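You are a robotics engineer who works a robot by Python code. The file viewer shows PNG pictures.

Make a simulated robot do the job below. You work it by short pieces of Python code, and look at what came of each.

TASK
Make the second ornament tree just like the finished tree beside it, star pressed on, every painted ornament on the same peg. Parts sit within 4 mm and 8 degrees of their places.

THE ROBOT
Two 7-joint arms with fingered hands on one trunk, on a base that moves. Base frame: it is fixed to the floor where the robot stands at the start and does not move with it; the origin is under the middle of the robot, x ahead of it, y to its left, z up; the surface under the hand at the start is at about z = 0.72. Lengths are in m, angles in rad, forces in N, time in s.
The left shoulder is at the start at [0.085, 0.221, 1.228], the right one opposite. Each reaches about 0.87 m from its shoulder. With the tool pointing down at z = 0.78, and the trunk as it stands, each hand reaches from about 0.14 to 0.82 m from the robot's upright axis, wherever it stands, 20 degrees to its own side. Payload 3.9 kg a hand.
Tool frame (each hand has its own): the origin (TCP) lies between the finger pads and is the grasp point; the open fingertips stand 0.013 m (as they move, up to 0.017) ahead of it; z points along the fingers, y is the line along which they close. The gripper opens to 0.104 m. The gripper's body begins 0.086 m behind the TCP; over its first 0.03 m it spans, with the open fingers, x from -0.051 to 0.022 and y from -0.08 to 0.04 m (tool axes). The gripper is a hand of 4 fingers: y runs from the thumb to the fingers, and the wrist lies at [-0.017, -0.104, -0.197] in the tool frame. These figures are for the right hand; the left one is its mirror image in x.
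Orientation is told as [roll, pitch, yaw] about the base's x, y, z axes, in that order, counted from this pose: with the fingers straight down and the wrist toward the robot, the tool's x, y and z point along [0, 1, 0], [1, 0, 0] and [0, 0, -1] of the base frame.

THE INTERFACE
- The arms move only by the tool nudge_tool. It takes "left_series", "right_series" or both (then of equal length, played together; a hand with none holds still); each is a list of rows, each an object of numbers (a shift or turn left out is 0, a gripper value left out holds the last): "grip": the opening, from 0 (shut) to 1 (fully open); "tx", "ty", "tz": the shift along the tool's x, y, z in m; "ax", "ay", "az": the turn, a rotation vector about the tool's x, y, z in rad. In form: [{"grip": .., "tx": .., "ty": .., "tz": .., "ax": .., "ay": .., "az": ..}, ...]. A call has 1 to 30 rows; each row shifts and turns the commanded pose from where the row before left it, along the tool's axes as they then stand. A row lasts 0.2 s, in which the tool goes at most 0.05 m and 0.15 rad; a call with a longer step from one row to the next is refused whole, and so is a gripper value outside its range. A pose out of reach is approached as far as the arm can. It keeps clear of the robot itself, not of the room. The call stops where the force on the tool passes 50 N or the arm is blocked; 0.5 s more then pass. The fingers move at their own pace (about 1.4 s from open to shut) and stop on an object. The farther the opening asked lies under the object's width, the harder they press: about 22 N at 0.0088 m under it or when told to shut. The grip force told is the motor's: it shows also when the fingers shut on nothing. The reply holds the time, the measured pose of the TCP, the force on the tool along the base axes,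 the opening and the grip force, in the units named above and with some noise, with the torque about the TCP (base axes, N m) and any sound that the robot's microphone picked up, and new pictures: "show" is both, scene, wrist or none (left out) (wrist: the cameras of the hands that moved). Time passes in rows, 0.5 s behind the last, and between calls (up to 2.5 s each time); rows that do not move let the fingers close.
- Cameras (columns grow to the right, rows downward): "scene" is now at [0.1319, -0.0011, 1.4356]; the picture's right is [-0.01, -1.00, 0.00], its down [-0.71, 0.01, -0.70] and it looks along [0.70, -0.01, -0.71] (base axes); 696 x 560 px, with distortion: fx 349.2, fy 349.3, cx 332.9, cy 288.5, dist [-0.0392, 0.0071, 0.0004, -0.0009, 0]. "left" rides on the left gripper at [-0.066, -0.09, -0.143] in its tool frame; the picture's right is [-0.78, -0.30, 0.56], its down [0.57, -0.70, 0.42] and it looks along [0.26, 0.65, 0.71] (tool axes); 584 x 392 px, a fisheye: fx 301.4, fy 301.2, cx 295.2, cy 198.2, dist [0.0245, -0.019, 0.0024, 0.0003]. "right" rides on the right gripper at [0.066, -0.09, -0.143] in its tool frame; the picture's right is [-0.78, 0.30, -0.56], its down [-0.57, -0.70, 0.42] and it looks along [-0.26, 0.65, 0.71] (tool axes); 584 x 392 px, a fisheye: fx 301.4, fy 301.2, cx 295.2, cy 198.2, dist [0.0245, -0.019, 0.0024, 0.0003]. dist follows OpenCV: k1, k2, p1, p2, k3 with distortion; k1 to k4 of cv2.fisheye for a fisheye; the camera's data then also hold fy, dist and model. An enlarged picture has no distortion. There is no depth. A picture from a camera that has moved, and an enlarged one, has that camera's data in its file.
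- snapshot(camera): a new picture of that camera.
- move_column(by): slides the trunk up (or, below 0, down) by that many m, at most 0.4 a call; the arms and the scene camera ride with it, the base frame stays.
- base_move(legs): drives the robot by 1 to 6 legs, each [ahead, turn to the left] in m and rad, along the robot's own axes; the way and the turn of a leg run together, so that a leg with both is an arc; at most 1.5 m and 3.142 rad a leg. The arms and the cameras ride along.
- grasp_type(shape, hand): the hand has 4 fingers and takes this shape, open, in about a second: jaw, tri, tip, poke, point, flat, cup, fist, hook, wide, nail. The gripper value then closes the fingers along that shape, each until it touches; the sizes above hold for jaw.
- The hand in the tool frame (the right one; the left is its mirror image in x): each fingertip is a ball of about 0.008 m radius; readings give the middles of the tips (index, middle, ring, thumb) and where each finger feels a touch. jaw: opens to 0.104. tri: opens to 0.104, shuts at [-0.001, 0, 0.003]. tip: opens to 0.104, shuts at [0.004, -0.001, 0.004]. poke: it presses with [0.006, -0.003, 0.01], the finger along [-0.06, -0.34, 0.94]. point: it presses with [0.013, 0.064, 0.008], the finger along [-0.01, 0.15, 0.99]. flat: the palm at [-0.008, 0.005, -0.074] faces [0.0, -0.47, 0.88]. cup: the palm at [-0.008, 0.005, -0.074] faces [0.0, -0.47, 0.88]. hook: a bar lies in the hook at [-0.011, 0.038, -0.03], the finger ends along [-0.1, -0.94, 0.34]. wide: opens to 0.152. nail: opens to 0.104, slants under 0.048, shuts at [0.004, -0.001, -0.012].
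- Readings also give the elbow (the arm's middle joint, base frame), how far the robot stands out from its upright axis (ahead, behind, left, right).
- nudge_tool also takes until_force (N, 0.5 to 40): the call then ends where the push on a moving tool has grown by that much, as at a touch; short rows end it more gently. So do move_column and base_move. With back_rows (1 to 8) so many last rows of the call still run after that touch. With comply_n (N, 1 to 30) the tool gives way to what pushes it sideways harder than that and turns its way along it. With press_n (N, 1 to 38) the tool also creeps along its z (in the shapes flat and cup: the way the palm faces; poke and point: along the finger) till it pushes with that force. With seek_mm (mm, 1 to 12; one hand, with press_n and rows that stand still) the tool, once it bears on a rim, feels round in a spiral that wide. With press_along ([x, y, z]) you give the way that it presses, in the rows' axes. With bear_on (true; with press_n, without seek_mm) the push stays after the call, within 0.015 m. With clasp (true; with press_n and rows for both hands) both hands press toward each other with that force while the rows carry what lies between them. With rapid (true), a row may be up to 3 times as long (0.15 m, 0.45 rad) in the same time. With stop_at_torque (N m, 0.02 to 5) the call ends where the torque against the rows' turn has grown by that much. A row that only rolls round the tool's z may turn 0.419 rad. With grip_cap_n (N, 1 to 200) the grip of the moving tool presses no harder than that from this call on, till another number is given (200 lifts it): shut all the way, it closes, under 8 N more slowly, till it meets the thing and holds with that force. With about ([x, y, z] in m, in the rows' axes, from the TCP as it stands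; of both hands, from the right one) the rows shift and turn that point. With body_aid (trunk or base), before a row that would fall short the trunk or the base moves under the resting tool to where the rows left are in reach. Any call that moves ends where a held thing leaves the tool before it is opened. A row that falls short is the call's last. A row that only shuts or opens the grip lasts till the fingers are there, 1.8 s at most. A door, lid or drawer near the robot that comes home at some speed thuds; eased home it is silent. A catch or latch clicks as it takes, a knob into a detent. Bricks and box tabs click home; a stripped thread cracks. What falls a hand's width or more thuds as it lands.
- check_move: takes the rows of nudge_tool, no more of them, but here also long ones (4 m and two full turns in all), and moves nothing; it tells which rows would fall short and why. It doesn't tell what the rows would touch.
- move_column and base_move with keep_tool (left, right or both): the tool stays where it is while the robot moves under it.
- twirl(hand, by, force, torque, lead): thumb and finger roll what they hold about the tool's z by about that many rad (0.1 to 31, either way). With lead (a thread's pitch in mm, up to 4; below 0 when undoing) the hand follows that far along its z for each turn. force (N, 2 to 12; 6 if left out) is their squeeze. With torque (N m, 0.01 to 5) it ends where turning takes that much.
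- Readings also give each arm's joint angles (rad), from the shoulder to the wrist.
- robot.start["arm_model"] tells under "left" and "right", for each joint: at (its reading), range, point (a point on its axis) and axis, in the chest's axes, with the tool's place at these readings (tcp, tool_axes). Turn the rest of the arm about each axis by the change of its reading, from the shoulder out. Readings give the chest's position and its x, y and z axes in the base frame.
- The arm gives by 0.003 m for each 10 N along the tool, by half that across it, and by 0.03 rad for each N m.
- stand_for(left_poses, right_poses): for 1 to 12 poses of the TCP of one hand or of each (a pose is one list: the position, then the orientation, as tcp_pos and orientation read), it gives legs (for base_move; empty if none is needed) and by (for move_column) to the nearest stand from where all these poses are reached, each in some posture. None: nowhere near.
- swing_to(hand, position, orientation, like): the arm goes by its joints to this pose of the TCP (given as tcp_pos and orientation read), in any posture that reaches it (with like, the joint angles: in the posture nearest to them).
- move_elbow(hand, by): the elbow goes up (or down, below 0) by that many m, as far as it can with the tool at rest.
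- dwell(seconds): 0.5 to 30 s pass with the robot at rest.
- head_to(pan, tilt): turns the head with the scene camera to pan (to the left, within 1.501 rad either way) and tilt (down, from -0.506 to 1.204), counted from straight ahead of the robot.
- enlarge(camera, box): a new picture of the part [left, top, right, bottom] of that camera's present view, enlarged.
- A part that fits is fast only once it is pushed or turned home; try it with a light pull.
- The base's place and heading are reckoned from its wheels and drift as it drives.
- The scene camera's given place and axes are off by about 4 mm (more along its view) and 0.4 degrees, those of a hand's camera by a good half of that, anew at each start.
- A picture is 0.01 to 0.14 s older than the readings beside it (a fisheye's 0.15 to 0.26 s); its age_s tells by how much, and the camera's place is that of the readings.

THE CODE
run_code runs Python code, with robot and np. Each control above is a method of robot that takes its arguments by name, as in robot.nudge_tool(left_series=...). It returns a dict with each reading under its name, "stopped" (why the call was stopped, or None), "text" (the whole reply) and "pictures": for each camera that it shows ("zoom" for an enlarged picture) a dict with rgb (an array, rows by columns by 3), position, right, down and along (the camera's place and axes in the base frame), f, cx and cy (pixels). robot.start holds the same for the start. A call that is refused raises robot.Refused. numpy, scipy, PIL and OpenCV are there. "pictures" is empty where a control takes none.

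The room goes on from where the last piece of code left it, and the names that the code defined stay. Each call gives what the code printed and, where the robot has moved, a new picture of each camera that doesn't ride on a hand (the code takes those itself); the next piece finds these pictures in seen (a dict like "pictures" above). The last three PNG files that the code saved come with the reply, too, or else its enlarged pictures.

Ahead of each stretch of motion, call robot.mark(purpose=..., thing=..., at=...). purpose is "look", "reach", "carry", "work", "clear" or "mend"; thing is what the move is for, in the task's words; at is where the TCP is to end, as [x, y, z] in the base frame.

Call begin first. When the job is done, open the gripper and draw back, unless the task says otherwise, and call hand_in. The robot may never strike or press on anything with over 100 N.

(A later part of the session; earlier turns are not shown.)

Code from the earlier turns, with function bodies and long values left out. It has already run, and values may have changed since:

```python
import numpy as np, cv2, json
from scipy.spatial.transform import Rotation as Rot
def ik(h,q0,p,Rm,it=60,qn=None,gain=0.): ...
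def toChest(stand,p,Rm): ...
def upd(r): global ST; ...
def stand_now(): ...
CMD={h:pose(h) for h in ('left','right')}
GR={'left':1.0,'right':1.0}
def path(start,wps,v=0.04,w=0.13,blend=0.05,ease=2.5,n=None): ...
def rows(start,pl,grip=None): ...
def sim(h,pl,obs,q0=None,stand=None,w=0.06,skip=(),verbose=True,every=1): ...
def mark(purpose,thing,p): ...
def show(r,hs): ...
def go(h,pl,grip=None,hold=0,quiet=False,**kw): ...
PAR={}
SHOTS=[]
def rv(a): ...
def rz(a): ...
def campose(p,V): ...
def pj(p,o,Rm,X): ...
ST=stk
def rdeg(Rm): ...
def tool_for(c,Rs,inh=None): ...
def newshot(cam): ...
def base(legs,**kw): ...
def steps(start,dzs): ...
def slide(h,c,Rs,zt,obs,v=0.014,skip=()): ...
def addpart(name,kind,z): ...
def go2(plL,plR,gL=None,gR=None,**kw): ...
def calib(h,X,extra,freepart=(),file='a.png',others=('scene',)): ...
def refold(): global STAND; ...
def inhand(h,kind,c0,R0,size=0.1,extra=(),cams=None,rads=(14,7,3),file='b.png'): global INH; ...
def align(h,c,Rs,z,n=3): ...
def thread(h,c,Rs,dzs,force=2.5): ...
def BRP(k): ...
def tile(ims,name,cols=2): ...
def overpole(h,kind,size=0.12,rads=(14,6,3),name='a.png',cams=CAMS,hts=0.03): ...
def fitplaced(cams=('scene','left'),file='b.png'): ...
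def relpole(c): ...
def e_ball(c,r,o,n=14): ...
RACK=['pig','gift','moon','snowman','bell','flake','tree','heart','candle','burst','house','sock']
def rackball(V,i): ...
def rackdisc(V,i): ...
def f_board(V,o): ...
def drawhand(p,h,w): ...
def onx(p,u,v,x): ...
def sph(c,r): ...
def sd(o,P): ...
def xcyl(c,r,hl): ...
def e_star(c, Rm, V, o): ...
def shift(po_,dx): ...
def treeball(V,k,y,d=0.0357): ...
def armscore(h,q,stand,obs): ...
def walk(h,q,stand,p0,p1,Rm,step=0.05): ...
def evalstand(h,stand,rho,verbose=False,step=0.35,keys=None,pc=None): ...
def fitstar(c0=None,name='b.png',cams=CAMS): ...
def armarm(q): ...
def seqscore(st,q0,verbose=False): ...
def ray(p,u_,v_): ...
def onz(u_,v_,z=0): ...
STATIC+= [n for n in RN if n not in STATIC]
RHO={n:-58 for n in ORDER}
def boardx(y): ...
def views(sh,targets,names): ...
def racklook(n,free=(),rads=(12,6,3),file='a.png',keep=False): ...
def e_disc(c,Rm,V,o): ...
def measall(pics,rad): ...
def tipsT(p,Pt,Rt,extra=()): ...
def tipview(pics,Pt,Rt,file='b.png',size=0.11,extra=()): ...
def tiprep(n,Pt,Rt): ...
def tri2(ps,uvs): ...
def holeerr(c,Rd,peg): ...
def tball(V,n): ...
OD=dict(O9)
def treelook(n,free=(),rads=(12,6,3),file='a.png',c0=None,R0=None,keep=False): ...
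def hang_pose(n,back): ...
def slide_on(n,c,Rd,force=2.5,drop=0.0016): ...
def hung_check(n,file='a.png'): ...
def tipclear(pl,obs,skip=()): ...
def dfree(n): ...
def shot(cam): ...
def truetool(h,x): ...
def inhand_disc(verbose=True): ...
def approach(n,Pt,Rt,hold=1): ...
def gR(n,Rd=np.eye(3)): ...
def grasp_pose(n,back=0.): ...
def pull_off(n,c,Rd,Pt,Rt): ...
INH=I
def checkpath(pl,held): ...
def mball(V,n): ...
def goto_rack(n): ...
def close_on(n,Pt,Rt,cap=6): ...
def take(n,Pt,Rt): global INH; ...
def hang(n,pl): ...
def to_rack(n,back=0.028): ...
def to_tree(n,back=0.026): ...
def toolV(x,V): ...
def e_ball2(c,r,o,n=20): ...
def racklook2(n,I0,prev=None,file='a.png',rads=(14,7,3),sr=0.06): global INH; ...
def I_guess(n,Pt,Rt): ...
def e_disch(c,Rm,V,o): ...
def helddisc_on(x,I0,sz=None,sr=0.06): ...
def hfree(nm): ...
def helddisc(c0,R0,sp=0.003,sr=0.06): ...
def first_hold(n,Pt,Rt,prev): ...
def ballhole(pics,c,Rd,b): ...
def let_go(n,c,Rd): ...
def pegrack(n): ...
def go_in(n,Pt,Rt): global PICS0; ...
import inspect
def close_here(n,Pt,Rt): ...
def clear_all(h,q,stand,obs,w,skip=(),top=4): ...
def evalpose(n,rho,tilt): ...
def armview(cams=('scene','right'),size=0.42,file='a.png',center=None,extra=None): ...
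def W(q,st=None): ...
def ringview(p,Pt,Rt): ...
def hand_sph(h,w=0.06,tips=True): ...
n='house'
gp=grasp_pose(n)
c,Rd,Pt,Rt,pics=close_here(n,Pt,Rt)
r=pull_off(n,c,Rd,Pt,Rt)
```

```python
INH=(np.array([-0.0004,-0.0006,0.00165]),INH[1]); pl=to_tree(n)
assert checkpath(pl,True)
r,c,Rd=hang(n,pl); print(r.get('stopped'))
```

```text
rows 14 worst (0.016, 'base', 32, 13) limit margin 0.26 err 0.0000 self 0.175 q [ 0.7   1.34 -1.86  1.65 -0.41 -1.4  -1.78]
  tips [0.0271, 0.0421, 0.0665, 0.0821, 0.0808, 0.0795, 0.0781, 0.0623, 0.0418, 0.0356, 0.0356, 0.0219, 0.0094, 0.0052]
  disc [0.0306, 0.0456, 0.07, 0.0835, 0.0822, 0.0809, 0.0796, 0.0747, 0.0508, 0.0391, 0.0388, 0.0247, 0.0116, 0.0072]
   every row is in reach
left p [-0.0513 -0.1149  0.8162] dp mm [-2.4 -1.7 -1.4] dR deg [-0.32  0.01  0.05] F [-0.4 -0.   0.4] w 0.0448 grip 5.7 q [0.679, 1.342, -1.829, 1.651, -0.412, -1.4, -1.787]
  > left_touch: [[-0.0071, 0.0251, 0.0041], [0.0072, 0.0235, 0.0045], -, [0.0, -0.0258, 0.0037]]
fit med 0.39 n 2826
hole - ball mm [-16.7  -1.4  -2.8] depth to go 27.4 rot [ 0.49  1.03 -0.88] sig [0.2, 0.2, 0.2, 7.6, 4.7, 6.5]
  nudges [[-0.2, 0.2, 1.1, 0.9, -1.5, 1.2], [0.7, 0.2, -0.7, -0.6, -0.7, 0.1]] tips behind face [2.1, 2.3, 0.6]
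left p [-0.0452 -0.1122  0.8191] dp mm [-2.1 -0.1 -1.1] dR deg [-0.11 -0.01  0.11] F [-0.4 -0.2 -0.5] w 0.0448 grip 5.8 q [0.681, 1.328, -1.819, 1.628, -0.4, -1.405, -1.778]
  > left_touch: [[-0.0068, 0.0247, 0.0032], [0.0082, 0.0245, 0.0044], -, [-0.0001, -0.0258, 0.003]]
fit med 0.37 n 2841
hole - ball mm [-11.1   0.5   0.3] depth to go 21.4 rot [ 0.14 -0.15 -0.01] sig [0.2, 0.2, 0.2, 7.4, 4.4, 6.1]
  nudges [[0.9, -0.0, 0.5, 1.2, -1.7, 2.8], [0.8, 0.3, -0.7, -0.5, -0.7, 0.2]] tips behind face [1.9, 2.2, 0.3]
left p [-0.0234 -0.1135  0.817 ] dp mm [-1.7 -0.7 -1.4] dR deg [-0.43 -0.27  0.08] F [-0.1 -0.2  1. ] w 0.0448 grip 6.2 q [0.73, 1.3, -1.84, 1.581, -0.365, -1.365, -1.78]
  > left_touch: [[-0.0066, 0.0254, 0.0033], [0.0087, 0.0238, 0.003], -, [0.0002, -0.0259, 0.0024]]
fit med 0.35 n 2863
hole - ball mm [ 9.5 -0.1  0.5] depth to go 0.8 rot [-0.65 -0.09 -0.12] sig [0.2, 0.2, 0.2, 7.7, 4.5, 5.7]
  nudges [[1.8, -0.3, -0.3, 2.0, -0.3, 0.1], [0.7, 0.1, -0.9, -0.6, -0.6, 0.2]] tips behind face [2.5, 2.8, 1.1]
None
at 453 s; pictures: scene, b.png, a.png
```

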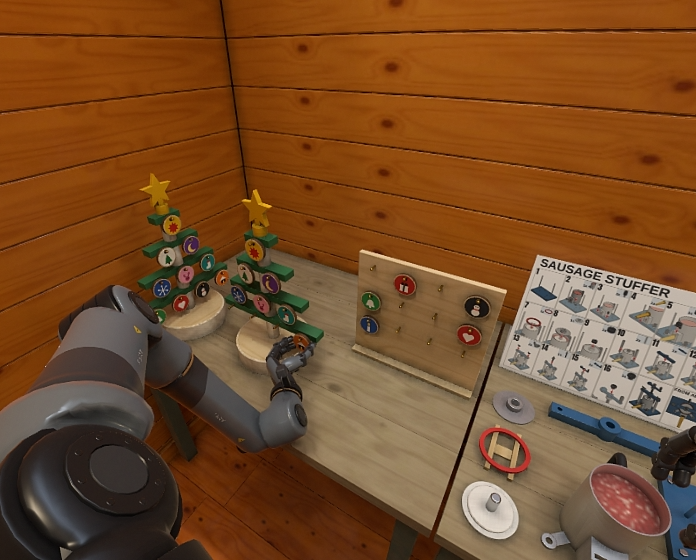

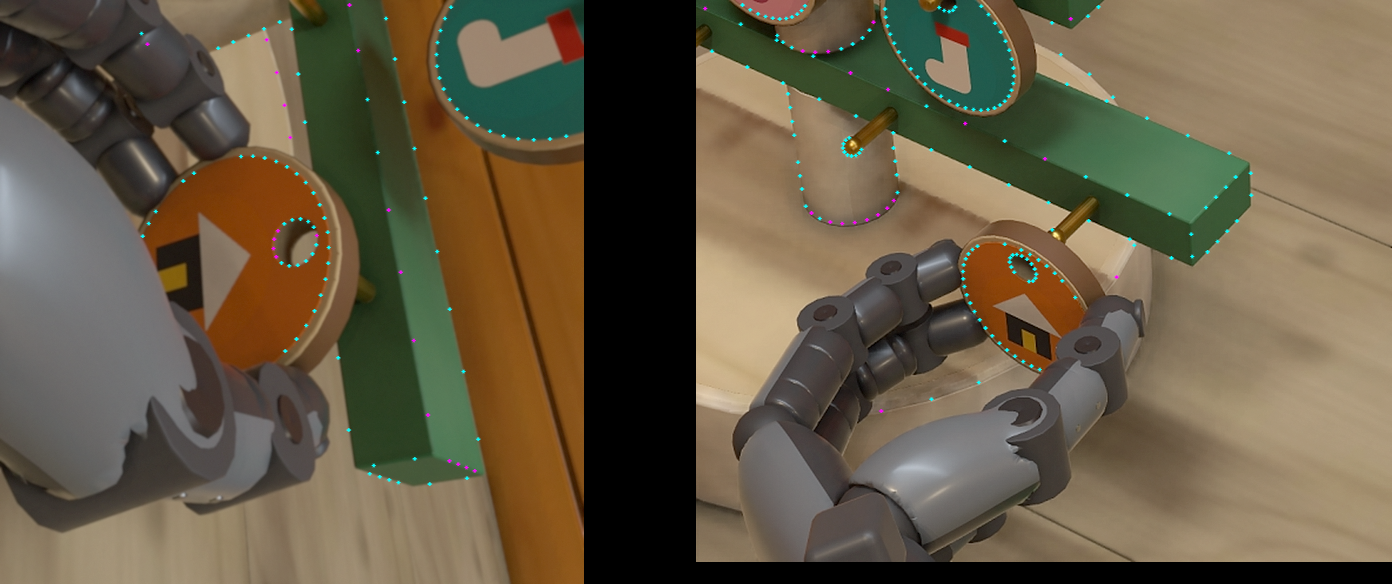

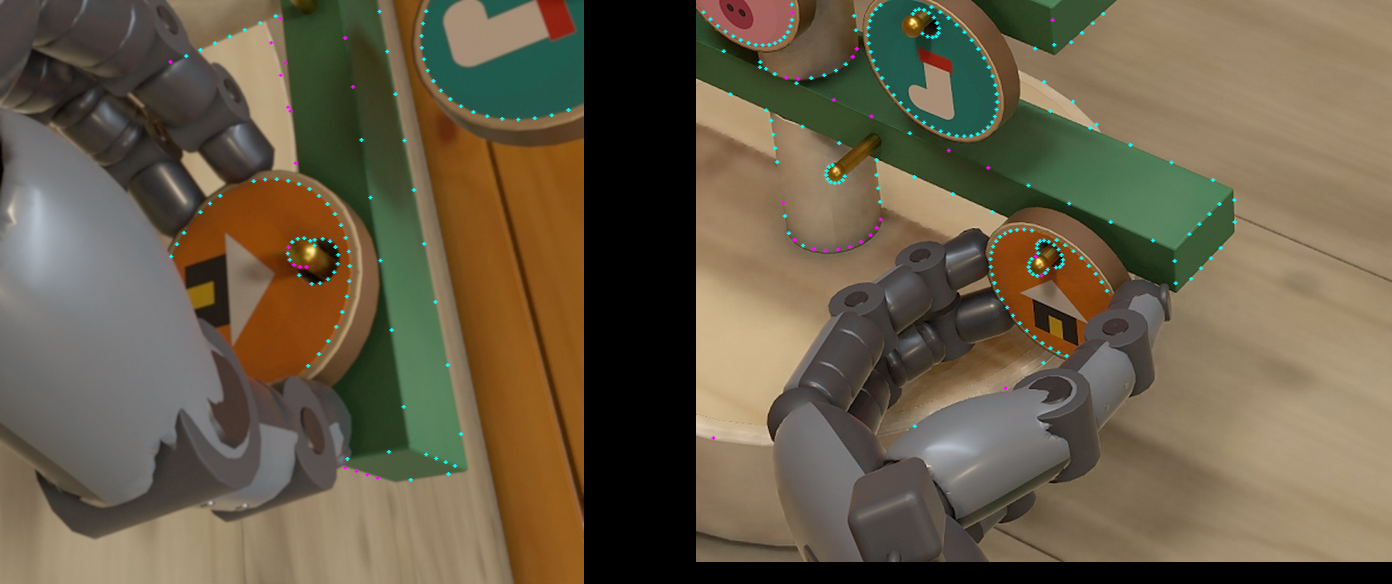

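```python
def let_go(n,c,Rd,g=0.585,extra=0.0003):
    Rb=hang_pose(n,0)[1]; e=Rb.T@(c+Rd[:,2]*PAR['oh']+Rd[:,0]*0.004-tball(PAR,n)); togo=(Rb.T@(hang_pose(n,0)[0]-c))[0]
    assert 0.006<e[0]<0.0135 and np.hypot(e[1],e[2])<0.0032
    d=np.array([togo+extra,-e[1],-0.0022-e[2]]); rs=[]
    if np.linalg.norm(d)>0.0008:
        tg=(CMD['left'][0]+d,CMD['left'][1],1); rs=rows(CMD['left'],[tg])+[{'tx':0.}]; CMD['left']=tg[:2]
    mark('clear',n+' ornament',CMD['left'][0]-[0.04,0,0])
    r=upd(robot.nudge_tool(left_series=rs+[{'grip':g}])); GR['left']=g; show(r,['left']); hung_check(n,file='c.png')
let_go(n,c,Rd)
```

```text
left p [-0.0229 -0.1136  0.8147] dp mm [-2.3 -0.8 -1. ] dR deg [-0.54 -0.16  0.05] F [-0.7  1.  -0.3] w 0.0602 grip 0.1 q [0.728, 1.292, -1.838, 1.569, -0.363, -1.363, -1.778]
  > left_mean force: [-0.12, -0.12, 0.49]
  > right_mean force: [-0.04, 0.07, 0.09]
fit med 0.38 n 2870
hole - ball mm [11.1  0.  -2.5] depth to go -0.8 rot [ 0.14 -0.2   0.44] sig [0.2, 0.1, 0.2, 7.7, 4.4, 5.2]
  nudges [[0.6, 0.6, 1.0, 1.6, -1.9, 0.9], [0.2, -0.0, -0.9, -0.8, -0.1, 0.4]] tips behind face [2.9, 2.5, 2.3]
  HUNG house gap to branch 3.8  side 0.0  below peg 19.1 rot [ 0.14 -0.2   0.54]
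at 455 s; pictures: scene, c.png
```

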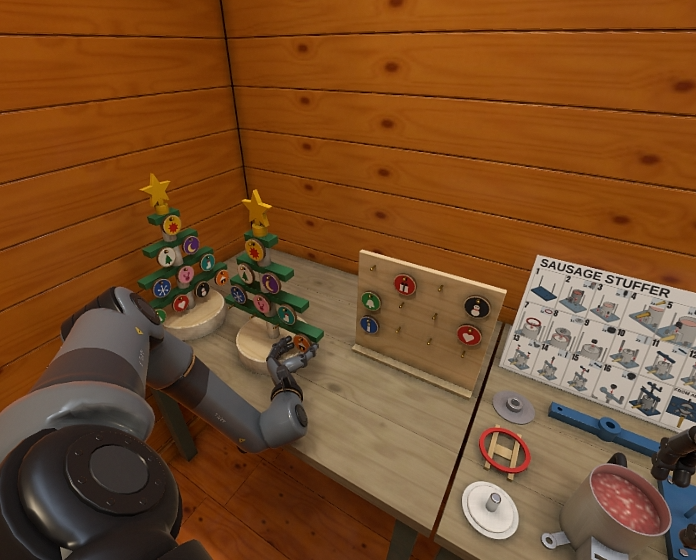

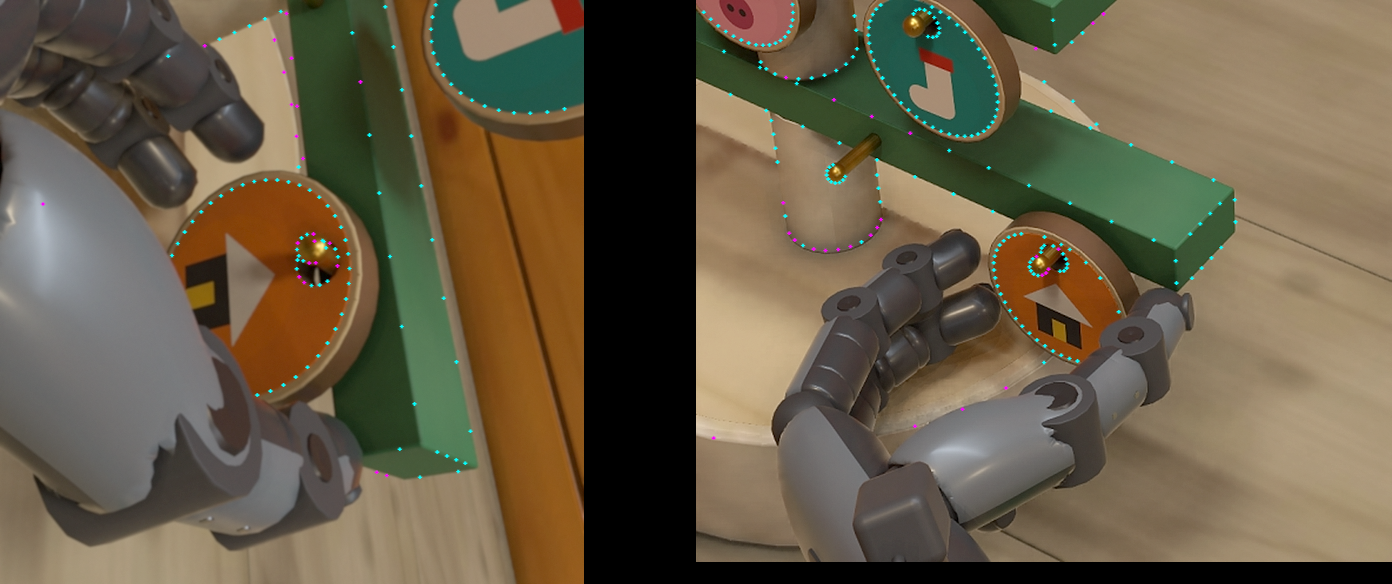

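```python
n='snowman'
for rho,tilt in ((-92,2),(-96,2),(-100,2)): evalpose(n,rho,tilt)
pl=to_rack(n); print([tipclear([x],OD)[:2] for x in pl])
q=sim('left',pl,OD,w=0.062,verbose=2)
print(robot.check_move(left_series=rows(CMD['left'],pl))['text'][:400])
```

```text
snowman -92 2 rack [(26, 'k7', 36), (33, 'd7', 36), (54, 'pot', 21)] m0.25 e0.000 | tree [(6, 'base', 40), (11, 'o_house', 39), (17, 's0', 30)] m0.68 e0.000 [ 0.62  1.3  -1.79  1.33 -0.5  -1.33 -1.92]
snowman -96 2 rack [(26, 'k7', 36), (33, 'd7', 36), (52, 'pot', 21)] m0.25 e0.000 | tree [(8, 'base', 40), (11, 'o_house', 39), (18, 's0', 30)] m0.65 e0.000 [ 0.57  1.28 -1.73  1.29 -0.54 -1.35 -1.98]
snowman -100 2 rack [(26, 'k7', 36), (33, 'd7', 36), (51, 'pot', 21)] m0.18 e0.000 | tree [(9, 'base', 36), (11, 'o_house', 39), (17, 's1', 30)] m0.63 e0.000 [ 0.53  1.26 -1.68  1.25 -0.58 -1.38 -2.03]
[(-0.0073, 'b0'), (-0.0032, 'b0'), (0.0195, 'base'), (0.0327, 'b0'), (0.0313, 'b0'), (0.0327, 'b0'), (0.0535, 'b0'), (0.0827, 'b0'), (0.1135, 'b0'), (0.1443, 'b0'), (0.1323, 'k1'), (0.1178, 'k1'), (0.0977, 'k7'), (0.0773, 'k3'), (0.0592, 'k3'), (0.0378, 'd3'), (0.024, 'd3'), (0.0196, 'd3')]
0 [-0.0253 -0.1132  0.8157] [ 0.73  1.3  -1.84  1.58 -0.37 -1.37 -1.78] (0.003, 'b0', 39) 0.0
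1 [-0.0398 -0.1147  0.8157] [ 0.71  1.32 -1.85  1.62 -0.38 -1.4  -1.78] (0.01, 'base', 32) 0.0
2 [-0.0633 -0.1192  0.817 ] [ 0.69  1.35 -1.86  1.69 -0.41 -1.46 -1.77] (0.018, 'base', 33) 0.0
3 [-0.0775 -0.1447  0.8311] [ 0.7   1.35 -1.86  1.79 -0.41 -1.56 -1.85] (0.048, 'base', 33) 0.0
4 [-0.0755 -0.1737  0.8483] [ 0.73  1.33 -1.86  1.85 -0.39 -1.65 -1.96] (0.047, 'b0', 33) 0.0
5 [-0.0728 -0.2027  0.8655] [ 0.76  1.3  -1.85  1.89 -0.38 -1.74 -2.07] (0.045, 'b0', 33) 0.0
6 [-0.0702 -0.2318  0.8827] [ 0.79  1.26 -1.84  1.93 -0.36 -1.83 -2.17] (0.057, 'b0', 33) 0.0
7 [-0.067  -0.2609  0.8998] [ 0.83  1.21 -1.83  1.95 -0.35 -1.91 -2.28] (0.082, 'b0', 33) 0.0
8 [-0.0606 -0.2901  0.9155] [ 0.87  1.15 -1.82  1.96 -0.33 -1.97 -2.37] (0.11, 'b0', 33) 0.0
9 [-0.0507 -0.3192  0.9296] [ 0.87  1.09 -1.76  1.94 -0.34 -1.99 -2.49] (0.122, 'table', 20) 0.0069
10 [-0.0371 -0.3478  0.9417] [ 0.84  1.01 -1.65  1.89 -0.38 -1.99 -2.61] (0.121, 'table', 20) 0.0097
11 [-0.0202 -0.3753  0.9516] [ 0.83  0.93 -1.57  1.83 -0.4  -1.99 -2.71] (0.121, 'table', 20) 0.0061
12 [-0.0005 -0.4017  0.9597] [ 0.87  0.85 -1.54  1.75 -0.38 -1.99 -2.76] (0.116, 'k7', 39) 0.0012
13 [ 0.0195 -0.4278  0.9675] [ 0.92  0.76 -1.52  1.66 -0.35 -1.97 -2.79] (0.097, 'k3', 39) 0.0
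14 [ 0.0436 -0.4504  0.974 ] [ 0.97  0.68 -1.51  1.55 -0.32 -1.94 -2.81] (0.073, 'pot', 22) 0.0
15 [ 0.0663 -0.4574  0.9757] [ 1.    0.64 -1.51  1.45 -0.3  -1.88 -2.81] (0.055, 'k3', 30) 0.0
16 [ 0.0808 -0.4584  0.9757] [ 1.01  0.62 -1.51  1.39 -0.28 -1.85 -2.8 ] (0.042, 'd3', 30) 0.0
17 [ 0.0857 -0.4587  0.9757] [ 1.02  0.61 -1.51  1.37 -0.28 -1.83 -2.8 ] (0.037, 'd3', 30) 0.0
rows 18 worst (0.003, 'b0', 39, 0) limit margin 0.02 err 0.0097 self 0.177 q [ 1.02  0.61 -1.51  1.37 -0.28 -1.83 -2.8 ]
every row is in reach
left fingertips at the last pose, as now bent (base frame): [[0.605, -0.247, 0.992], [0.605, -0.244, 0.971], [0.536, -0.27, 0.948], [0.585, -0.32, 0.971]]
at 455 s; pictures: scene
```

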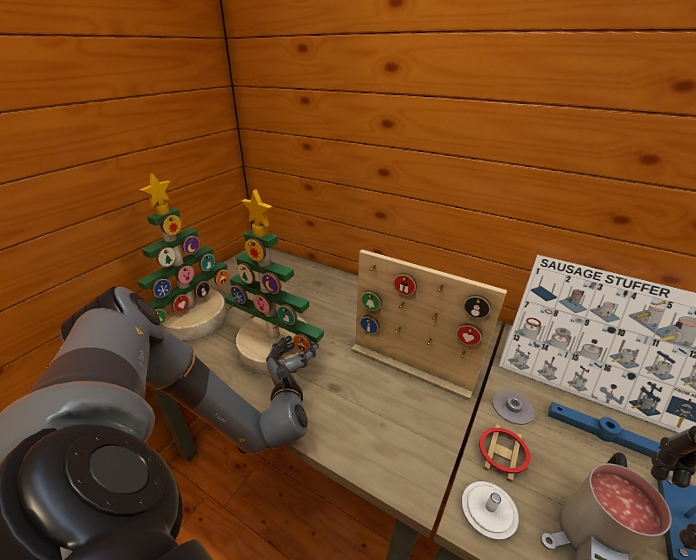

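```python
RHO['snowman']=-97
def mixR(A,B,f): return rv(Rot.from_matrix(B@A.T).as_rotvec()*f)@A
def to_rack2(n,mid,f,yaw=0.,back=0.028,ret=0.055):
    S0=CMD['left']; pre=grasp_pose(n,back)
    wps=[(S0[0]+[-ret,-0.004,0.001],S0[1],0.038),(np.array(mid),rz(yaw)@mixR(S0[1],pre[1],f),0.09),(pre[0]+[-0.04,0.003,0],pre[1],0.035),pre]
    return path(S0,wps,v=0.036,ease=3.5)
for mid,f,yaw in (((-0.05,-0.23,0.875),0.1,0),((-0.05,-0.23,0.875),0.1,-0.1),((-0.055,-0.22,0.87),0.0,-0.15),((-0.04,-0.24,0.87),0.2,-0.1)):
    pl=to_rack2(n,mid,f,yaw); q=sim('left',pl[3:],OD,w=0.062); print('   ',min(tipclear([x],OD) for x in pl[3:-2]))
pl=to_rack2(n,(-0.055,-0.22,0.87),0.0,-0.15); q=sim('left',pl,OD,w=0.062,verbose=2)
```

```text
rows 14 worst (0.028, 'b0', 33, 2) limit margin 0.04 err 0.0000 self 0.184 q [ 1.18  0.64 -1.73  1.42 -0.05 -1.87 -2.65]
    (0.0168, 'b0', 0)
rows 14 worst (0.025, 'b0', 33, 2) limit margin 0.04 err 0.0000 self 0.184 q [ 1.17  0.64 -1.71  1.42 -0.07 -1.87 -2.66]
    (0.0147, 'b0', 0)
rows 14 worst (0.025, 'b0', 33, 2) limit margin 0.05 err 0.0000 self 0.184 q [ 1.17  0.64 -1.71  1.42 -0.07 -1.87 -2.66]
    (0.0147, 'b0', 0)
rows 14 worst (0.021, 'b0', 33, 2) limit margin 0.05 err 0.0000 self 0.184 q [ 1.16  0.64 -1.71  1.42 -0.07 -1.87 -2.66]
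    (0.01, 'b0', 0)
0 [-0.0255 -0.1131  0.8158] [ 0.73  1.3  -1.84  1.58 -0.37 -1.37 -1.78] (0.003, 'b0', 39) 0.0
1 [-0.0403 -0.1142  0.816 ] [ 0.71  1.32 -1.85  1.63 -0.38 -1.4  -1.77] (0.01, 'base', 32) 0.0
2 [-0.0635 -0.1204  0.8188] [ 0.69  1.36 -1.86  1.7  -0.41 -1.45 -1.77] (0.02, 'base', 33) 0.0
3 [-0.069  -0.1498  0.8337] [ 0.71  1.38 -1.86  1.79 -0.44 -1.49 -1.81] (0.038, 'b0', 30) 0.0
4 [-0.0627 -0.1801  0.8494] [ 0.74  1.38 -1.85  1.85 -0.45 -1.51 -1.87] (0.03, 'b0', 33) 0.0
5 [-0.0545 -0.2104  0.8643] [ 0.78  1.36 -1.84  1.9  -0.44 -1.54 -1.95] (0.025, 'b0', 33) 0.0
6 [-0.0445 -0.2404  0.8786] [ 0.81  1.31 -1.82  1.92 -0.4  -1.6  -2.04] (0.041, 'b0', 33) 0.0
7 [-0.0332 -0.2702  0.8924] [ 0.85  1.25 -1.8   1.93 -0.36 -1.66 -2.13] (0.067, 'b0', 32) 0.0
8 [-0.0209 -0.2998  0.9058] [ 0.89  1.17 -1.78  1.91 -0.31 -1.73 -2.23] (0.095, 'b0', 32) 0.0
9 [-0.0083 -0.3293  0.919 ] [ 0.94  1.09 -1.76  1.88 -0.26 -1.8  -2.32] (0.119, 'table', 20) 0.0
10 [ 0.0043 -0.3588  0.9323] [ 0.98  1.   -1.74  1.83 -0.22 -1.86 -2.4 ] (0.111, 'k1', 30) 0.0
11 [ 0.0169 -0.3883  0.9455] [ 1.03  0.91 -1.73  1.77 -0.18 -1.91 -2.48] (0.101, 'd1', 30) 0.0
12 [ 0.0295 -0.4178  0.9588] [ 1.07  0.81 -1.72  1.69 -0.14 -1.94 -2.56] (0.089, 'k7', 39) 0.0
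13 [ 0.045  -0.446   0.9713] [ 1.12  0.72 -1.71  1.6  -0.11 -1.96 -2.63] (0.076, 'k3', 39) 0.0
14 [ 0.0659 -0.4572  0.9757] [ 1.15  0.67 -1.71  1.5  -0.08 -1.92 -2.66] (0.056, 'k3', 30) 0.0
15 [ 0.0807 -0.4583  0.9757] [ 1.16  0.64 -1.71  1.44 -0.07 -1.88 -2.66] (0.042, 'd3', 30) 0.0
16 [ 0.0857 -0.4587  0.9757] [ 1.16  0.64 -1.71  1.42 -0.07 -1.87 -2.66] (0.037, 'd3', 30) 0.0
rows 17 worst (0.003, 'b0', 39, 0) limit margin 0.05 err 0.0000 self 0.184 q [ 1.16  0.64 -1.71  1.42 -0.07 -1.87 -2.66]
at 455 s; pictures: none, as the robot has not moved
```

```python
def goto_rack2(n,pl,grip=None):
    q=sim('left',pl[3:],OD,w=0.062); tc=[tipclear([x],OD)[0] for x in pl]; print('  tips',tc)
    t=robot.check_move(left_series=rows(CMD['left'],pl))['text'].split('\n')[0]
    assert 'every row is in reach' in t,t
    assert min(tc[3:-1])>0.012
    mark('reach',n+' ornament',grasp_pose(n)[0]); r=go('left',pl,grip=grip,hold=1); assert not r.get('stopped')
    Pt,Rt,pics,M,sg=racklook(n,dfree(n),rads=(12,6,3)); tiprep(n,Pt,Rt); return Pt,Rt
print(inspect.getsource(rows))
pl=to_rack2(n,(-0.064,-0.225,0.872),0.1,-0.06)
Pt,Rt=goto_rack2(n,pl)
```

```text
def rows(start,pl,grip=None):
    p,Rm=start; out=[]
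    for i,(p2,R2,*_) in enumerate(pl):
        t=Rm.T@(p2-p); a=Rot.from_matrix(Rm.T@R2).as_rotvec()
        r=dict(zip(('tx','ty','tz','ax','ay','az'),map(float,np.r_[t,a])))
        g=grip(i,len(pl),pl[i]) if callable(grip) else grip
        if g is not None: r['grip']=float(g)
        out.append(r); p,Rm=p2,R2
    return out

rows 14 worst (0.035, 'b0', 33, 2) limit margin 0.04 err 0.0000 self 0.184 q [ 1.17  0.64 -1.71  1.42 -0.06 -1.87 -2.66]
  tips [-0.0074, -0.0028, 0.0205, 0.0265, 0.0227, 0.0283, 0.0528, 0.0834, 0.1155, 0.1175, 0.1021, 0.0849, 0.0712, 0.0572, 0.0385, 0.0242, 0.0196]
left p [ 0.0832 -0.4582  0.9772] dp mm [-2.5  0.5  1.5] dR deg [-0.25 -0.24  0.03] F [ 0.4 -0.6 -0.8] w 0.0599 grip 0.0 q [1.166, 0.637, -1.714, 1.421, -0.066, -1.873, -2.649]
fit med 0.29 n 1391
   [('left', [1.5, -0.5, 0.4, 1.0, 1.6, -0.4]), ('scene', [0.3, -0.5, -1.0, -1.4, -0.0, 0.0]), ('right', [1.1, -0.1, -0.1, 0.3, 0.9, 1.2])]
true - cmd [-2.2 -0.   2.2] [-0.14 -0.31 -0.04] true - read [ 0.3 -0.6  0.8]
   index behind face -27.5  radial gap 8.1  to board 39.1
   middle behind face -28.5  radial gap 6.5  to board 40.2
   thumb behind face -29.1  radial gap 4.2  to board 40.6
at 459 s; pictures: scene, a.png
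```

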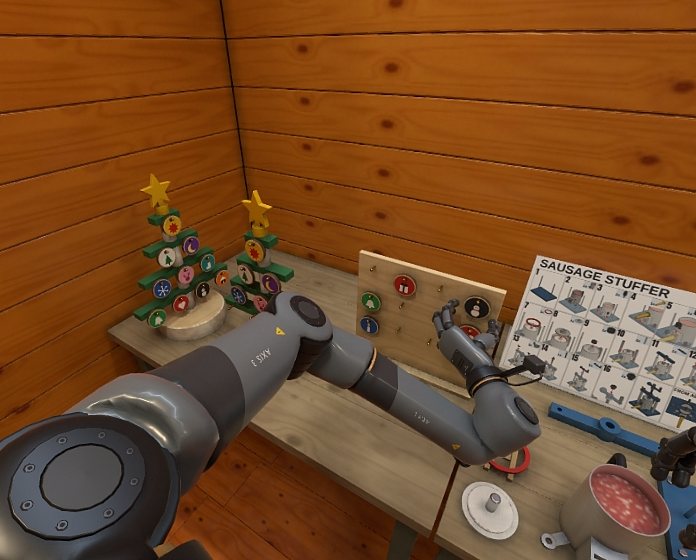

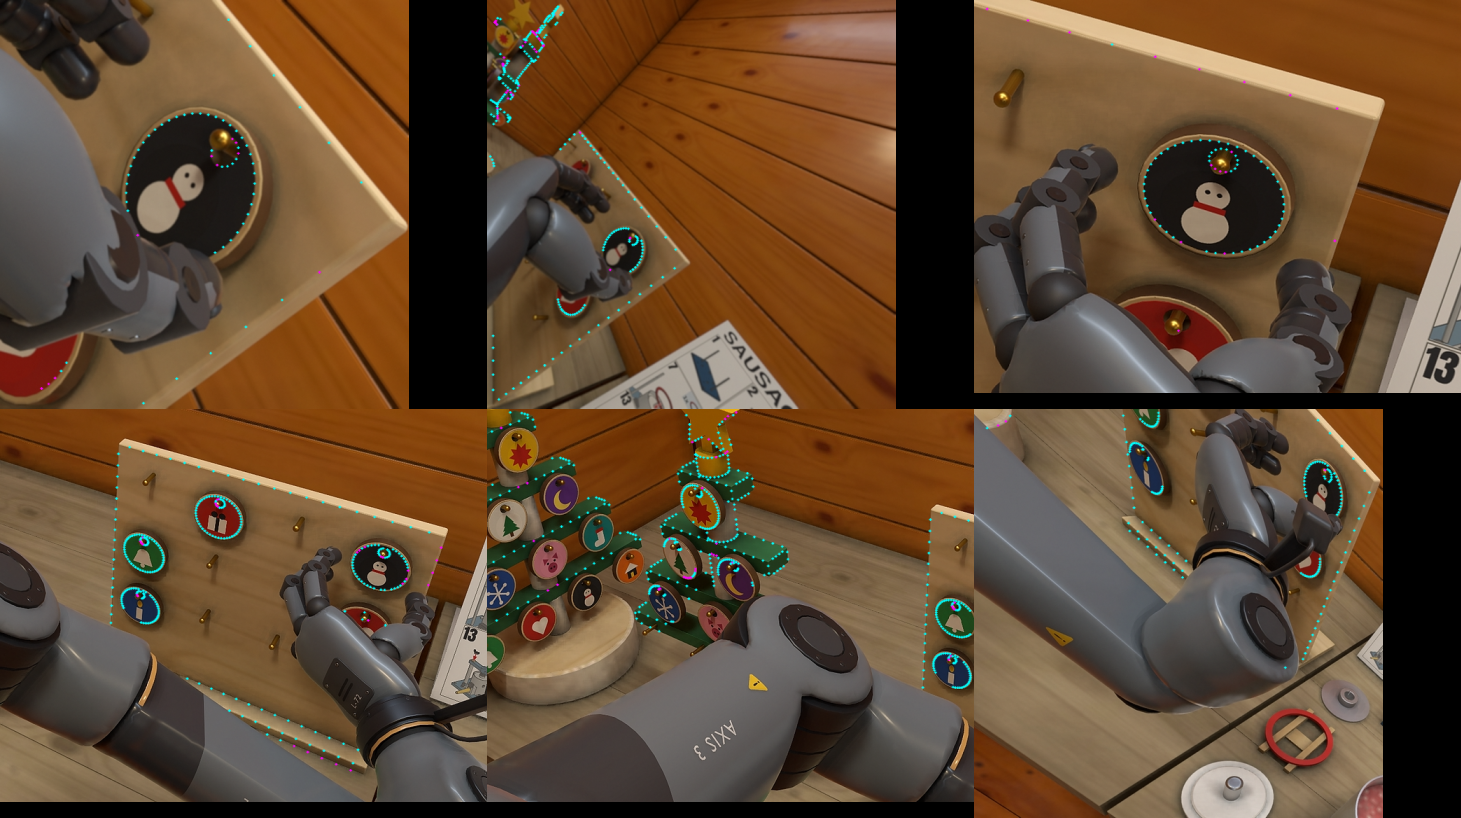

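```python
Pt,Rt=go_in(n,Pt,Rt); gp=grasp_pose(n); print('grasp - true',np.round((gp[0]-Pt)*1000,1), rdeg(gp[1]@Rt.T))
```

```text
STOPPED: stopped in row 7 (left hand): the force on the tool changed by as much as was asked; the commanded pose now lies on the row's line, as far along as the tool got
left p [ 0.1145 -0.4583  0.974 ] dp mm [0. 0. 0.] dR deg [0. 0. 0.] F [-0.9 -0.2  0.7] w 0.0596 grip 0.0 q [1.182, 0.588, -1.712, 1.286, -0.042, -1.778, -2.653]
  > left_touch: [-, -, -, [-0.0045, -0.0443, 0.0118]]
fit med 0.33 n 1493
   [('left', [-0.6, 0.3, 0.8, -1.1, 1.3, 0.6]), ('scene', [0.3, -0.4, -1.0, -1.2, -0.1, -0.1]), ('right', [1.0, -0.2, -0.2, 0.5, 1.1, 1.0])]
true - cmd [ 0.2 -0.4  1.2] [ 0.06  0.08 -0.02] true - read [ 0.2 -0.4  1.2]
   index behind face 3.6  radial gap 7.0  to board 7.8
   middle behind face 2.4  radial gap 6.8  to board 9.1
   thumb behind face 2.1  radial gap 4.6  to board 9.3
  disc [8.4, -0.1, -18.5] [0.2, -0.0, 0.1]
grasp - true [-1.  -0.1  0.7] [ 0.37 -0.12 -0.05]
at 461 s; pictures: scene, b.png
```

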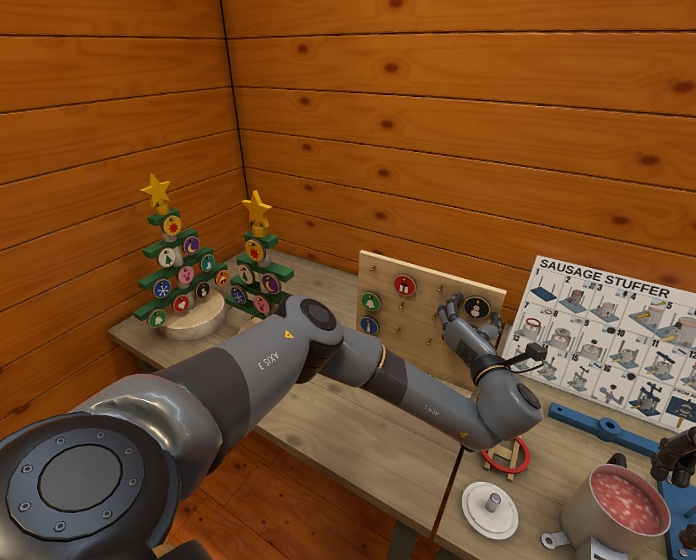

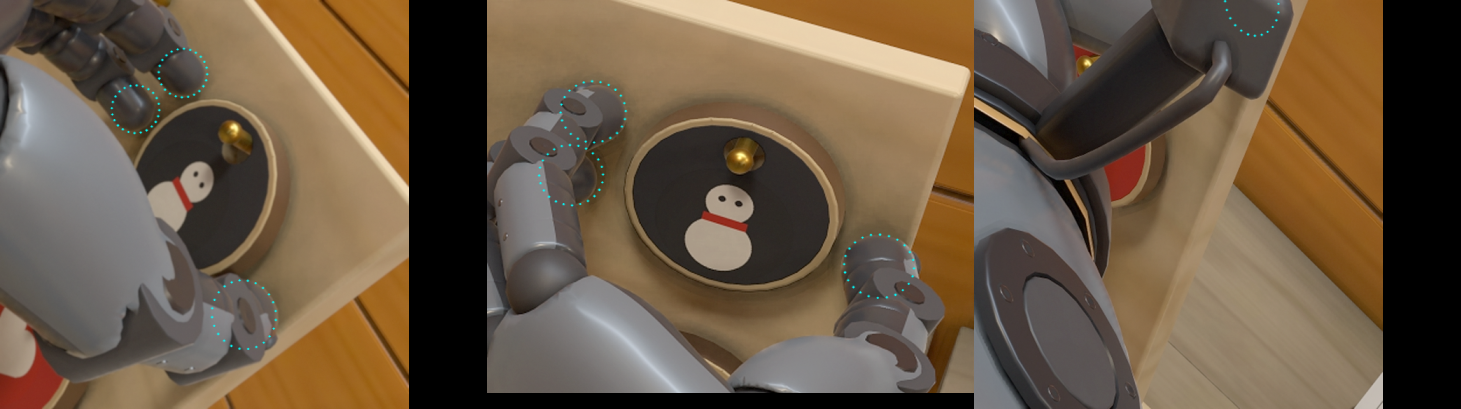

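```python
CMD['left']=(Pt,Rt); tg=(Pt+[-0.001,0,0.0005],Rt,1)
r=upd(robot.nudge_tool(left_series=rows(CMD['left'],[tg])+[{'grip':0.0}],grip_cap_n=6)); GR['left']=0.; CMD['left']=tg[:2]; show(r,['left'])
if ST['left_finger_force']<3: show(upd(robot.dwell(seconds=0.5)),['left'])
i=RACK.index(n); STATIC.remove(f'd{i}'); OD.pop(f'd{i}')
c,Rd,Pt,Rt,pics=first_hold(n,tg[0],Rt,PICS0)
```

```text
left p [ 0.1133 -0.459   0.9754] dp mm [-0.4 -0.2 -0.3] dR deg [-0.06 -0.08  0.02] F [-0.   0.1 -0.6] w 0.0467 grip 5.9 q [1.182, 0.592, -1.712, 1.295, -0.042, -1.784, -2.655]
  > left_touch: [[-0.0077, 0.0256, 0.003], [0.0078, 0.0254, 0.0035], -, [-0.002, -0.0255, 0.003]]
fit med 0.32 n 1444
disc moved mm [-0.5  0.8  0.7] rot [5.62 0.12 0.13] in hand [-0.4 -0.3  2.2] pts [('left', 38), ('scene', 59)]
true - cmd [-0.8  0.3  0.5] [-0.01 -0.07 -0.04] tips behind face [1.3, 1.7, 0.7]
rph 23.83 hole err [ 3.8 -0.9 -1.7]
at 462 s; pictures: scene, a.png
```

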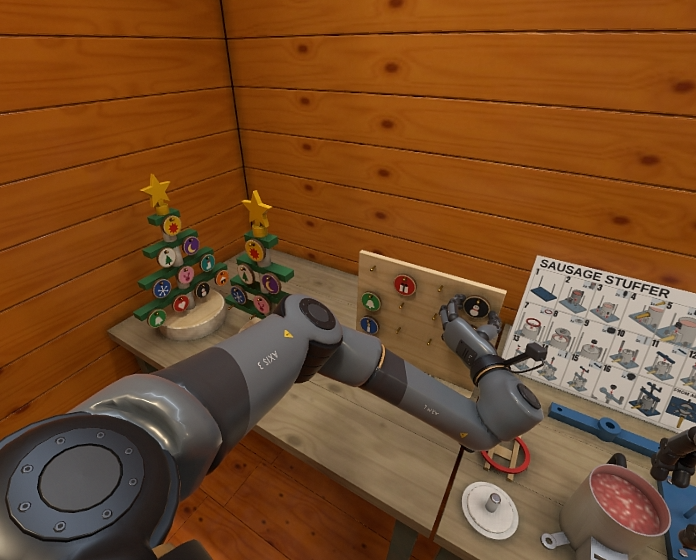

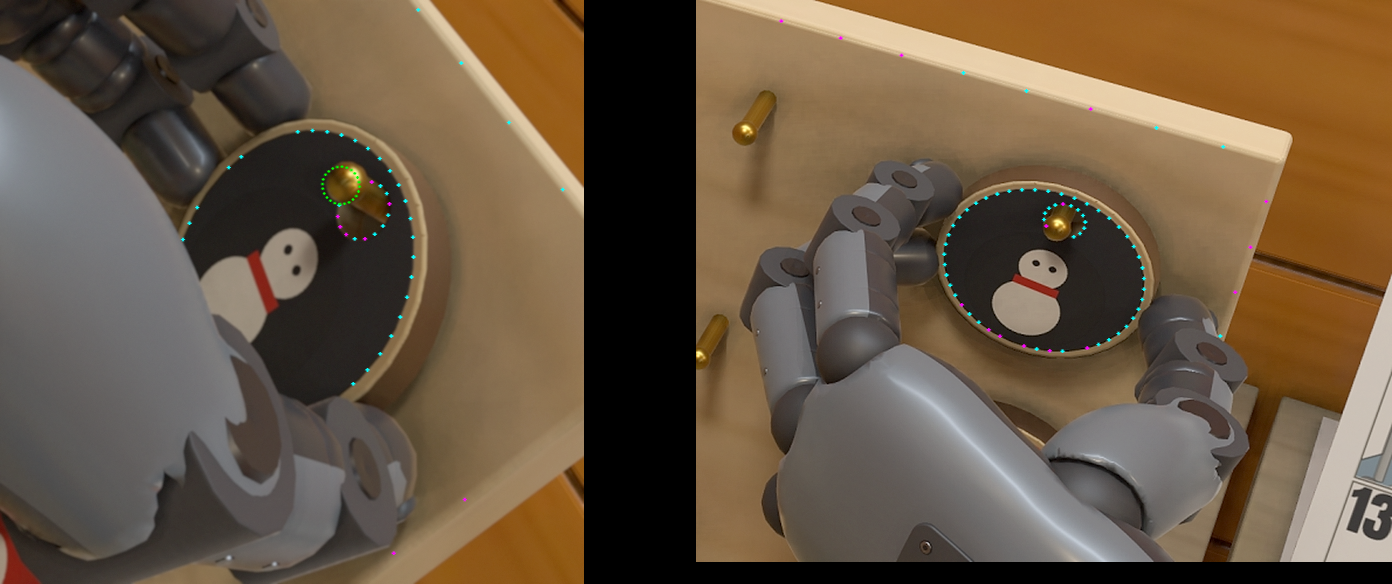

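```python
pl_=pics[0]; ps_=[p for p in pics if SHOTS[p['shot']]['cam']=='scene'][0]
print(pl_['rgb'].shape, ps_['rgb'].shape)
def crop(p,X,r=45,s=6,marks=()):
    o,Rc=campose(p,PAR); u=pj(p,o,Rc,np.array([X]))[0]; x0,y0=int(u[0])-r,int(u[1])-r
    im=cv2.resize((255*(p['rgb'][y0:y0+2*r,x0:x0+2*r]/255.)**0.55).astype(np.uint8),None,fx=s,fy=s,interpolation=cv2.INTER_CUBIC)
    for pts_,col in marks:
        for v in pj(p,o,Rc,pts_(o)): cv2.circle(im,(int(((v[0]-x0)+0.5)*s),int(((v[1]-y0)+0.5)*s)),2,col,-1)
    print('crop origin',x0,y0); return im
i=RACK.index(n); b=rackball(PAR,i); h=c+Rd[:,2]*PAR['oh']; t=np.linspace(0,2*np.pi,30,endpoint=False)
print({k:round(PAR[k]*1000,2) for k in PAR if k in ('rh','rball','rp','oh','td','rph')})
mk=[(lambda o:e_ball(b,PAR['rball'],o,24)[0],(0,255,0)),(lambda o:h+PAR['rh']*(np.outer(np.cos(t),Rd[:,1])+np.outer(np.sin(t),Rd[:,2])),(0,255,255))]
tile([crop(pl_,(h+b)/2,56,5,mk),crop(ps_,(h+b)/2,40,7,mk)],'a.png',2); print(np.round((h-b)*1000,1))
```

```text
(584, 584, 3) (562, 696, 3)
{'td': 8.2, 'rh': np.float64(4.8), 'oh': np.float64(16.58), 'rball': 2.9, 'rp': np.float64(23.85), 'rph': np.float64(23.83)}
crop origin 295 141
crop origin 323 185
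[ 8.  -0.9 -1.3]
at 462 s; pictures: a.png
```

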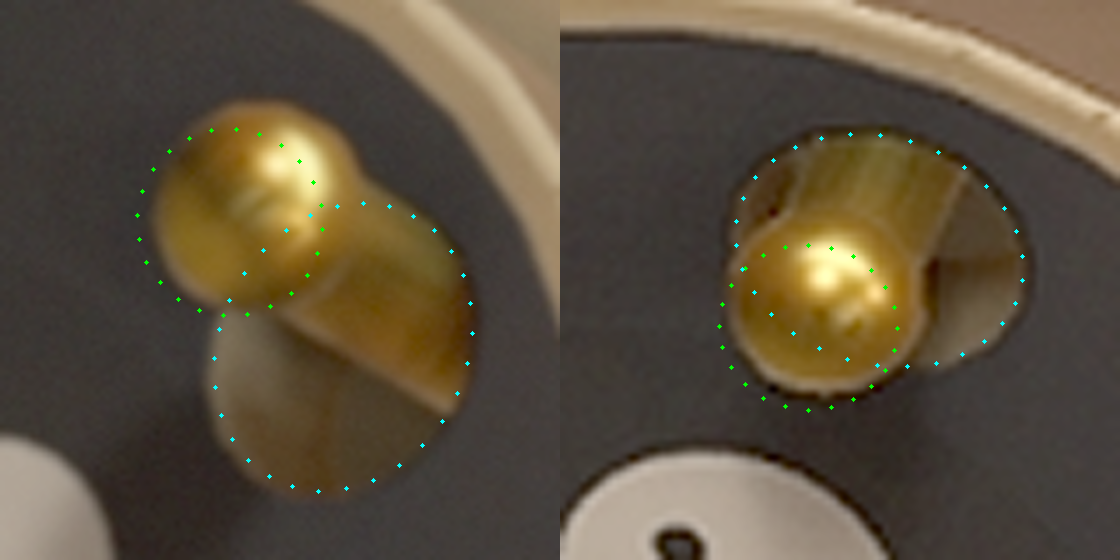

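```python
Xb,res=tri2([pl_,ps_],[(346.3,181.5),(360.5,227.6)]); print(np.round((Xb-b)*1000,2),res,'hole - ball',np.round((h-Xb)*1000,2))
Xh,res=tri2([pl_,ps_],[(295+342/5-0.5,141+348/5-0.5),(323+(880-560)/7-0.5,185+251/7-0.5)]); print(np.round((Xh-h)*1000,2),res,'hole - ball',np.round((Xh-Xb)*1000,2))
```

```text
[ 0.01 -0.28  1.17] [np.float64(0.08), np.float64(0.08)] hole - ball [ 7.94 -0.66 -2.5 ]
[ 0.06 -0.03 -0.04] [np.float64(0.0), np.float64(0.0)] hole - ball [ 8.   -0.69 -2.54]
at 462 s; pictures: none, as the robot has not moved
```

```python
r=pull_off(n,c+[0,0.0002,-0.0007],Rd,Pt,Rt); print(r.get('stopped'))
if not r.get('stopped'):
    I,tb=inhand_disc(); print(np.round(INH[0]*1000,1), rdeg(I[1]@INH[1].T))
```

```text
left p [ 0.0906 -0.4576  0.9773] dp mm [ 0.3  0.1 -1.4] dR deg [-0.05 -0.    0.06] F [-0.2  0.  -0.1] w 0.046 grip 5.7 q [1.168, 0.634, -1.705, 1.403, -0.061, -1.852, -2.656]
  > left_touch: [[-0.0079, 0.0242, 0.0042], [0.0083, 0.0239, 0.0041], -, [-0.0004, -0.0261, 0.0028]]
None
  in hand mm [-1.  -0.7 -0.1] tips behind face [3.7, 3.7, 2.9]
[-0.4 -0.3  2.2] [-0.02 -1.28  0.23]
at 464 s; pictures: scene, 2200_zoom.png
```

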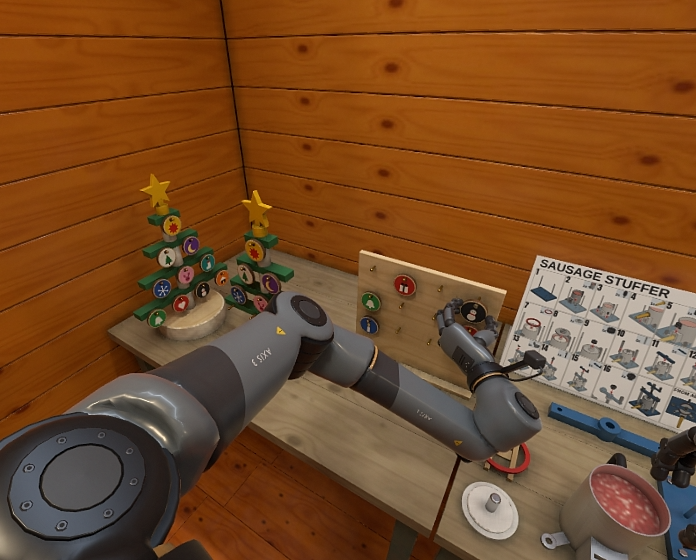

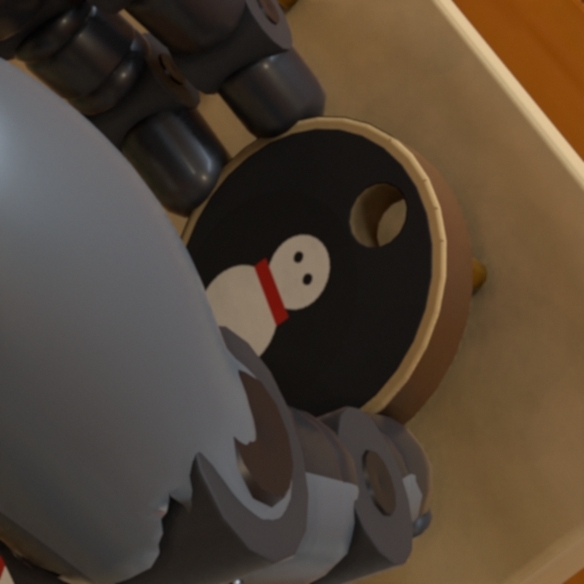

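```python
INH=(np.array([-0.0005,0.0002,0.0016]),INH[1])
def to_tree2(n,mid,f,yaw=0.,back=0.026,up=0.0015,ret=0.04):
    S0=CMD['left']; tp=tool_for(*hang_pose(n,back)); tp=(tp[0]+[0.0012,0.0008,up],tp[1])
    wps=[(S0[0]+[-ret,0.003,0.001],S0[1],0.035),(np.array(mid),rz(yaw)@mixR(S0[1],tp[1],f),0.09),(tp[0]+[-0.034,-0.02,0.01],tp[1],0.035),tp]
    return path(S0,wps,v=0.036,ease=3.5)
pl=to_tree2(n,(-0.072,-0.225,0.875),1.0,-0.06); print(checkpath(pl,True)); q=sim('left',pl,OD,w=0.046,verbose=2)
tp=tool_for(*hang_pose(n,0)); q2,e=ik('left',q,*toChest(stand_now(),tp[0]-[0,0,0.0023],tp[1])); print(clear_all('left',q2,stand_now(),OD,0.056,skip=('b0',)), 'rho',np.degrees(np.arctan2(-tp[1][1,1],-tp[1][2,1])))
```

```text
rows 19 worst (0.007, 'base', 35, 18) limit margin 0.05 err 0.0000 self 0.185 q [ 0.72  1.33 -1.98  1.41 -0.46 -1.4  -1.83]
  tips [0.029, 0.0434, 0.0636, 0.0694, 0.0843, 0.1006, 0.1146, 0.1276, 0.103, 0.0731, 0.0459, 0.0283, 0.0292, 0.0316, 0.0337, 0.0323, 0.0188, 0.0067, 0.0026]
  disc [0.0316, 0.0383, 0.0527, 0.0687, 0.0887, 0.1044, 0.1159, 0.1314, 0.1182, 0.0876, 0.0584, 0.0356, 0.0326, 0.0349, 0.0368, 0.035, 0.0215, 0.0094, 0.0054]
   every row is in reach
True
0 [ 0.0856 -0.4573  0.9788] [ 1.16  0.65 -1.71  1.43 -0.07 -1.86 -2.66] (0.045, 'rack', 30) 0.0
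1 [ 0.0711 -0.4562  0.9792] [ 1.15  0.67 -1.71  1.49 -0.08 -1.9  -2.65] (0.059, 'rack', 30) 0.0
2 [ 0.05   -0.4465  0.9757] [ 1.13  0.72 -1.71  1.58 -0.1  -1.95 -2.64] (0.077, 'pot', 22) 0.0
3 [ 0.0322 -0.4205  0.9641] [ 1.09  0.8  -1.73  1.67 -0.14 -1.96 -2.6 ] (0.087, 'k7', 39) 0.0
4 [ 0.0174 -0.3928  0.9515] [ 1.05  0.88 -1.75  1.74 -0.18 -1.95 -2.55] (0.101, 'k7', 39) 0.0
5 [ 0.0027 -0.3652  0.9389] [ 1.01  0.96 -1.78  1.8  -0.22 -1.93 -2.5 ] (0.112, 'k1', 30) 0.0
6 [-0.012  -0.3375  0.9263] [ 0.97  1.03 -1.8   1.84 -0.26 -1.91 -2.44] (0.112, 'table', 20) 0.0
7 [-0.0268 -0.3099  0.9137] [ 0.93  1.1  -1.83  1.87 -0.3  -1.88 -2.38] (0.108, 'table', 20) 0.0
8 [-0.0411 -0.282   0.9012] [ 0.89  1.16 -1.86  1.89 -0.35 -1.85 -2.32] (0.092, 'b0', 32) 0.0
9 [-0.0534 -0.2529  0.8892] [ 0.86  1.22 -1.89  1.89 -0.39 -1.81 -2.25] (0.068, 'b0', 33) 0.0
10 [-0.0632 -0.2226  0.8778] [ 0.83  1.28 -1.92  1.88 -0.42 -1.77 -2.19] (0.048, 'b0', 33) 0.0
11 [-0.0704 -0.1914  0.8672] [ 0.8   1.32 -1.94  1.85 -0.45 -1.72 -2.12] (0.042, 'b0', 33) 0.0
12 [-0.075  -0.1594  0.8574] [ 0.78  1.35 -1.95  1.8  -0.46 -1.67 -2.06] (0.045, 'b0', 33) 0.0
13 [-0.0773 -0.127   0.8484] [ 0.75  1.38 -1.97  1.74 -0.47 -1.62 -2.  ] (0.047, 'b0', 33) 0.0
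14 [-0.079  -0.0944  0.8396] [ 0.73  1.39 -1.98  1.67 -0.48 -1.57 -1.93] (0.045, 'base', 35) 0.0
15 [-0.0769 -0.0622  0.8304] [ 0.71  1.39 -1.99  1.58 -0.48 -1.51 -1.87] (0.028, 'base', 35) 0.0
16 [-0.0633 -0.0442  0.8236] [ 0.71  1.37 -1.99  1.49 -0.47 -1.45 -1.84] (0.013, 'base', 35) 0.0
17 [-0.0512 -0.0371  0.8201] [ 0.72  1.34 -1.98  1.43 -0.46 -1.41 -1.83] (0.008, 'base', 35) 0.0
18 [-0.0471 -0.0347  0.8189] [ 0.72  1.33 -1.98  1.41 -0.46 -1.4  -1.83] (0.007, 'base', 35) 0.0
rows 19 worst (0.007, 'base', 35, 18) limit margin 0.05 err 0.0000 self 0.185 q [ 0.72  1.33 -1.98  1.41 -0.46 -1.4  -1.83]
[(2, 'base', 40), (12, 'o_house', 39), (16, 's0', 30), (21, 's1', 30)] rho -91.01692781159163
at 464 s; pictures: scene
```

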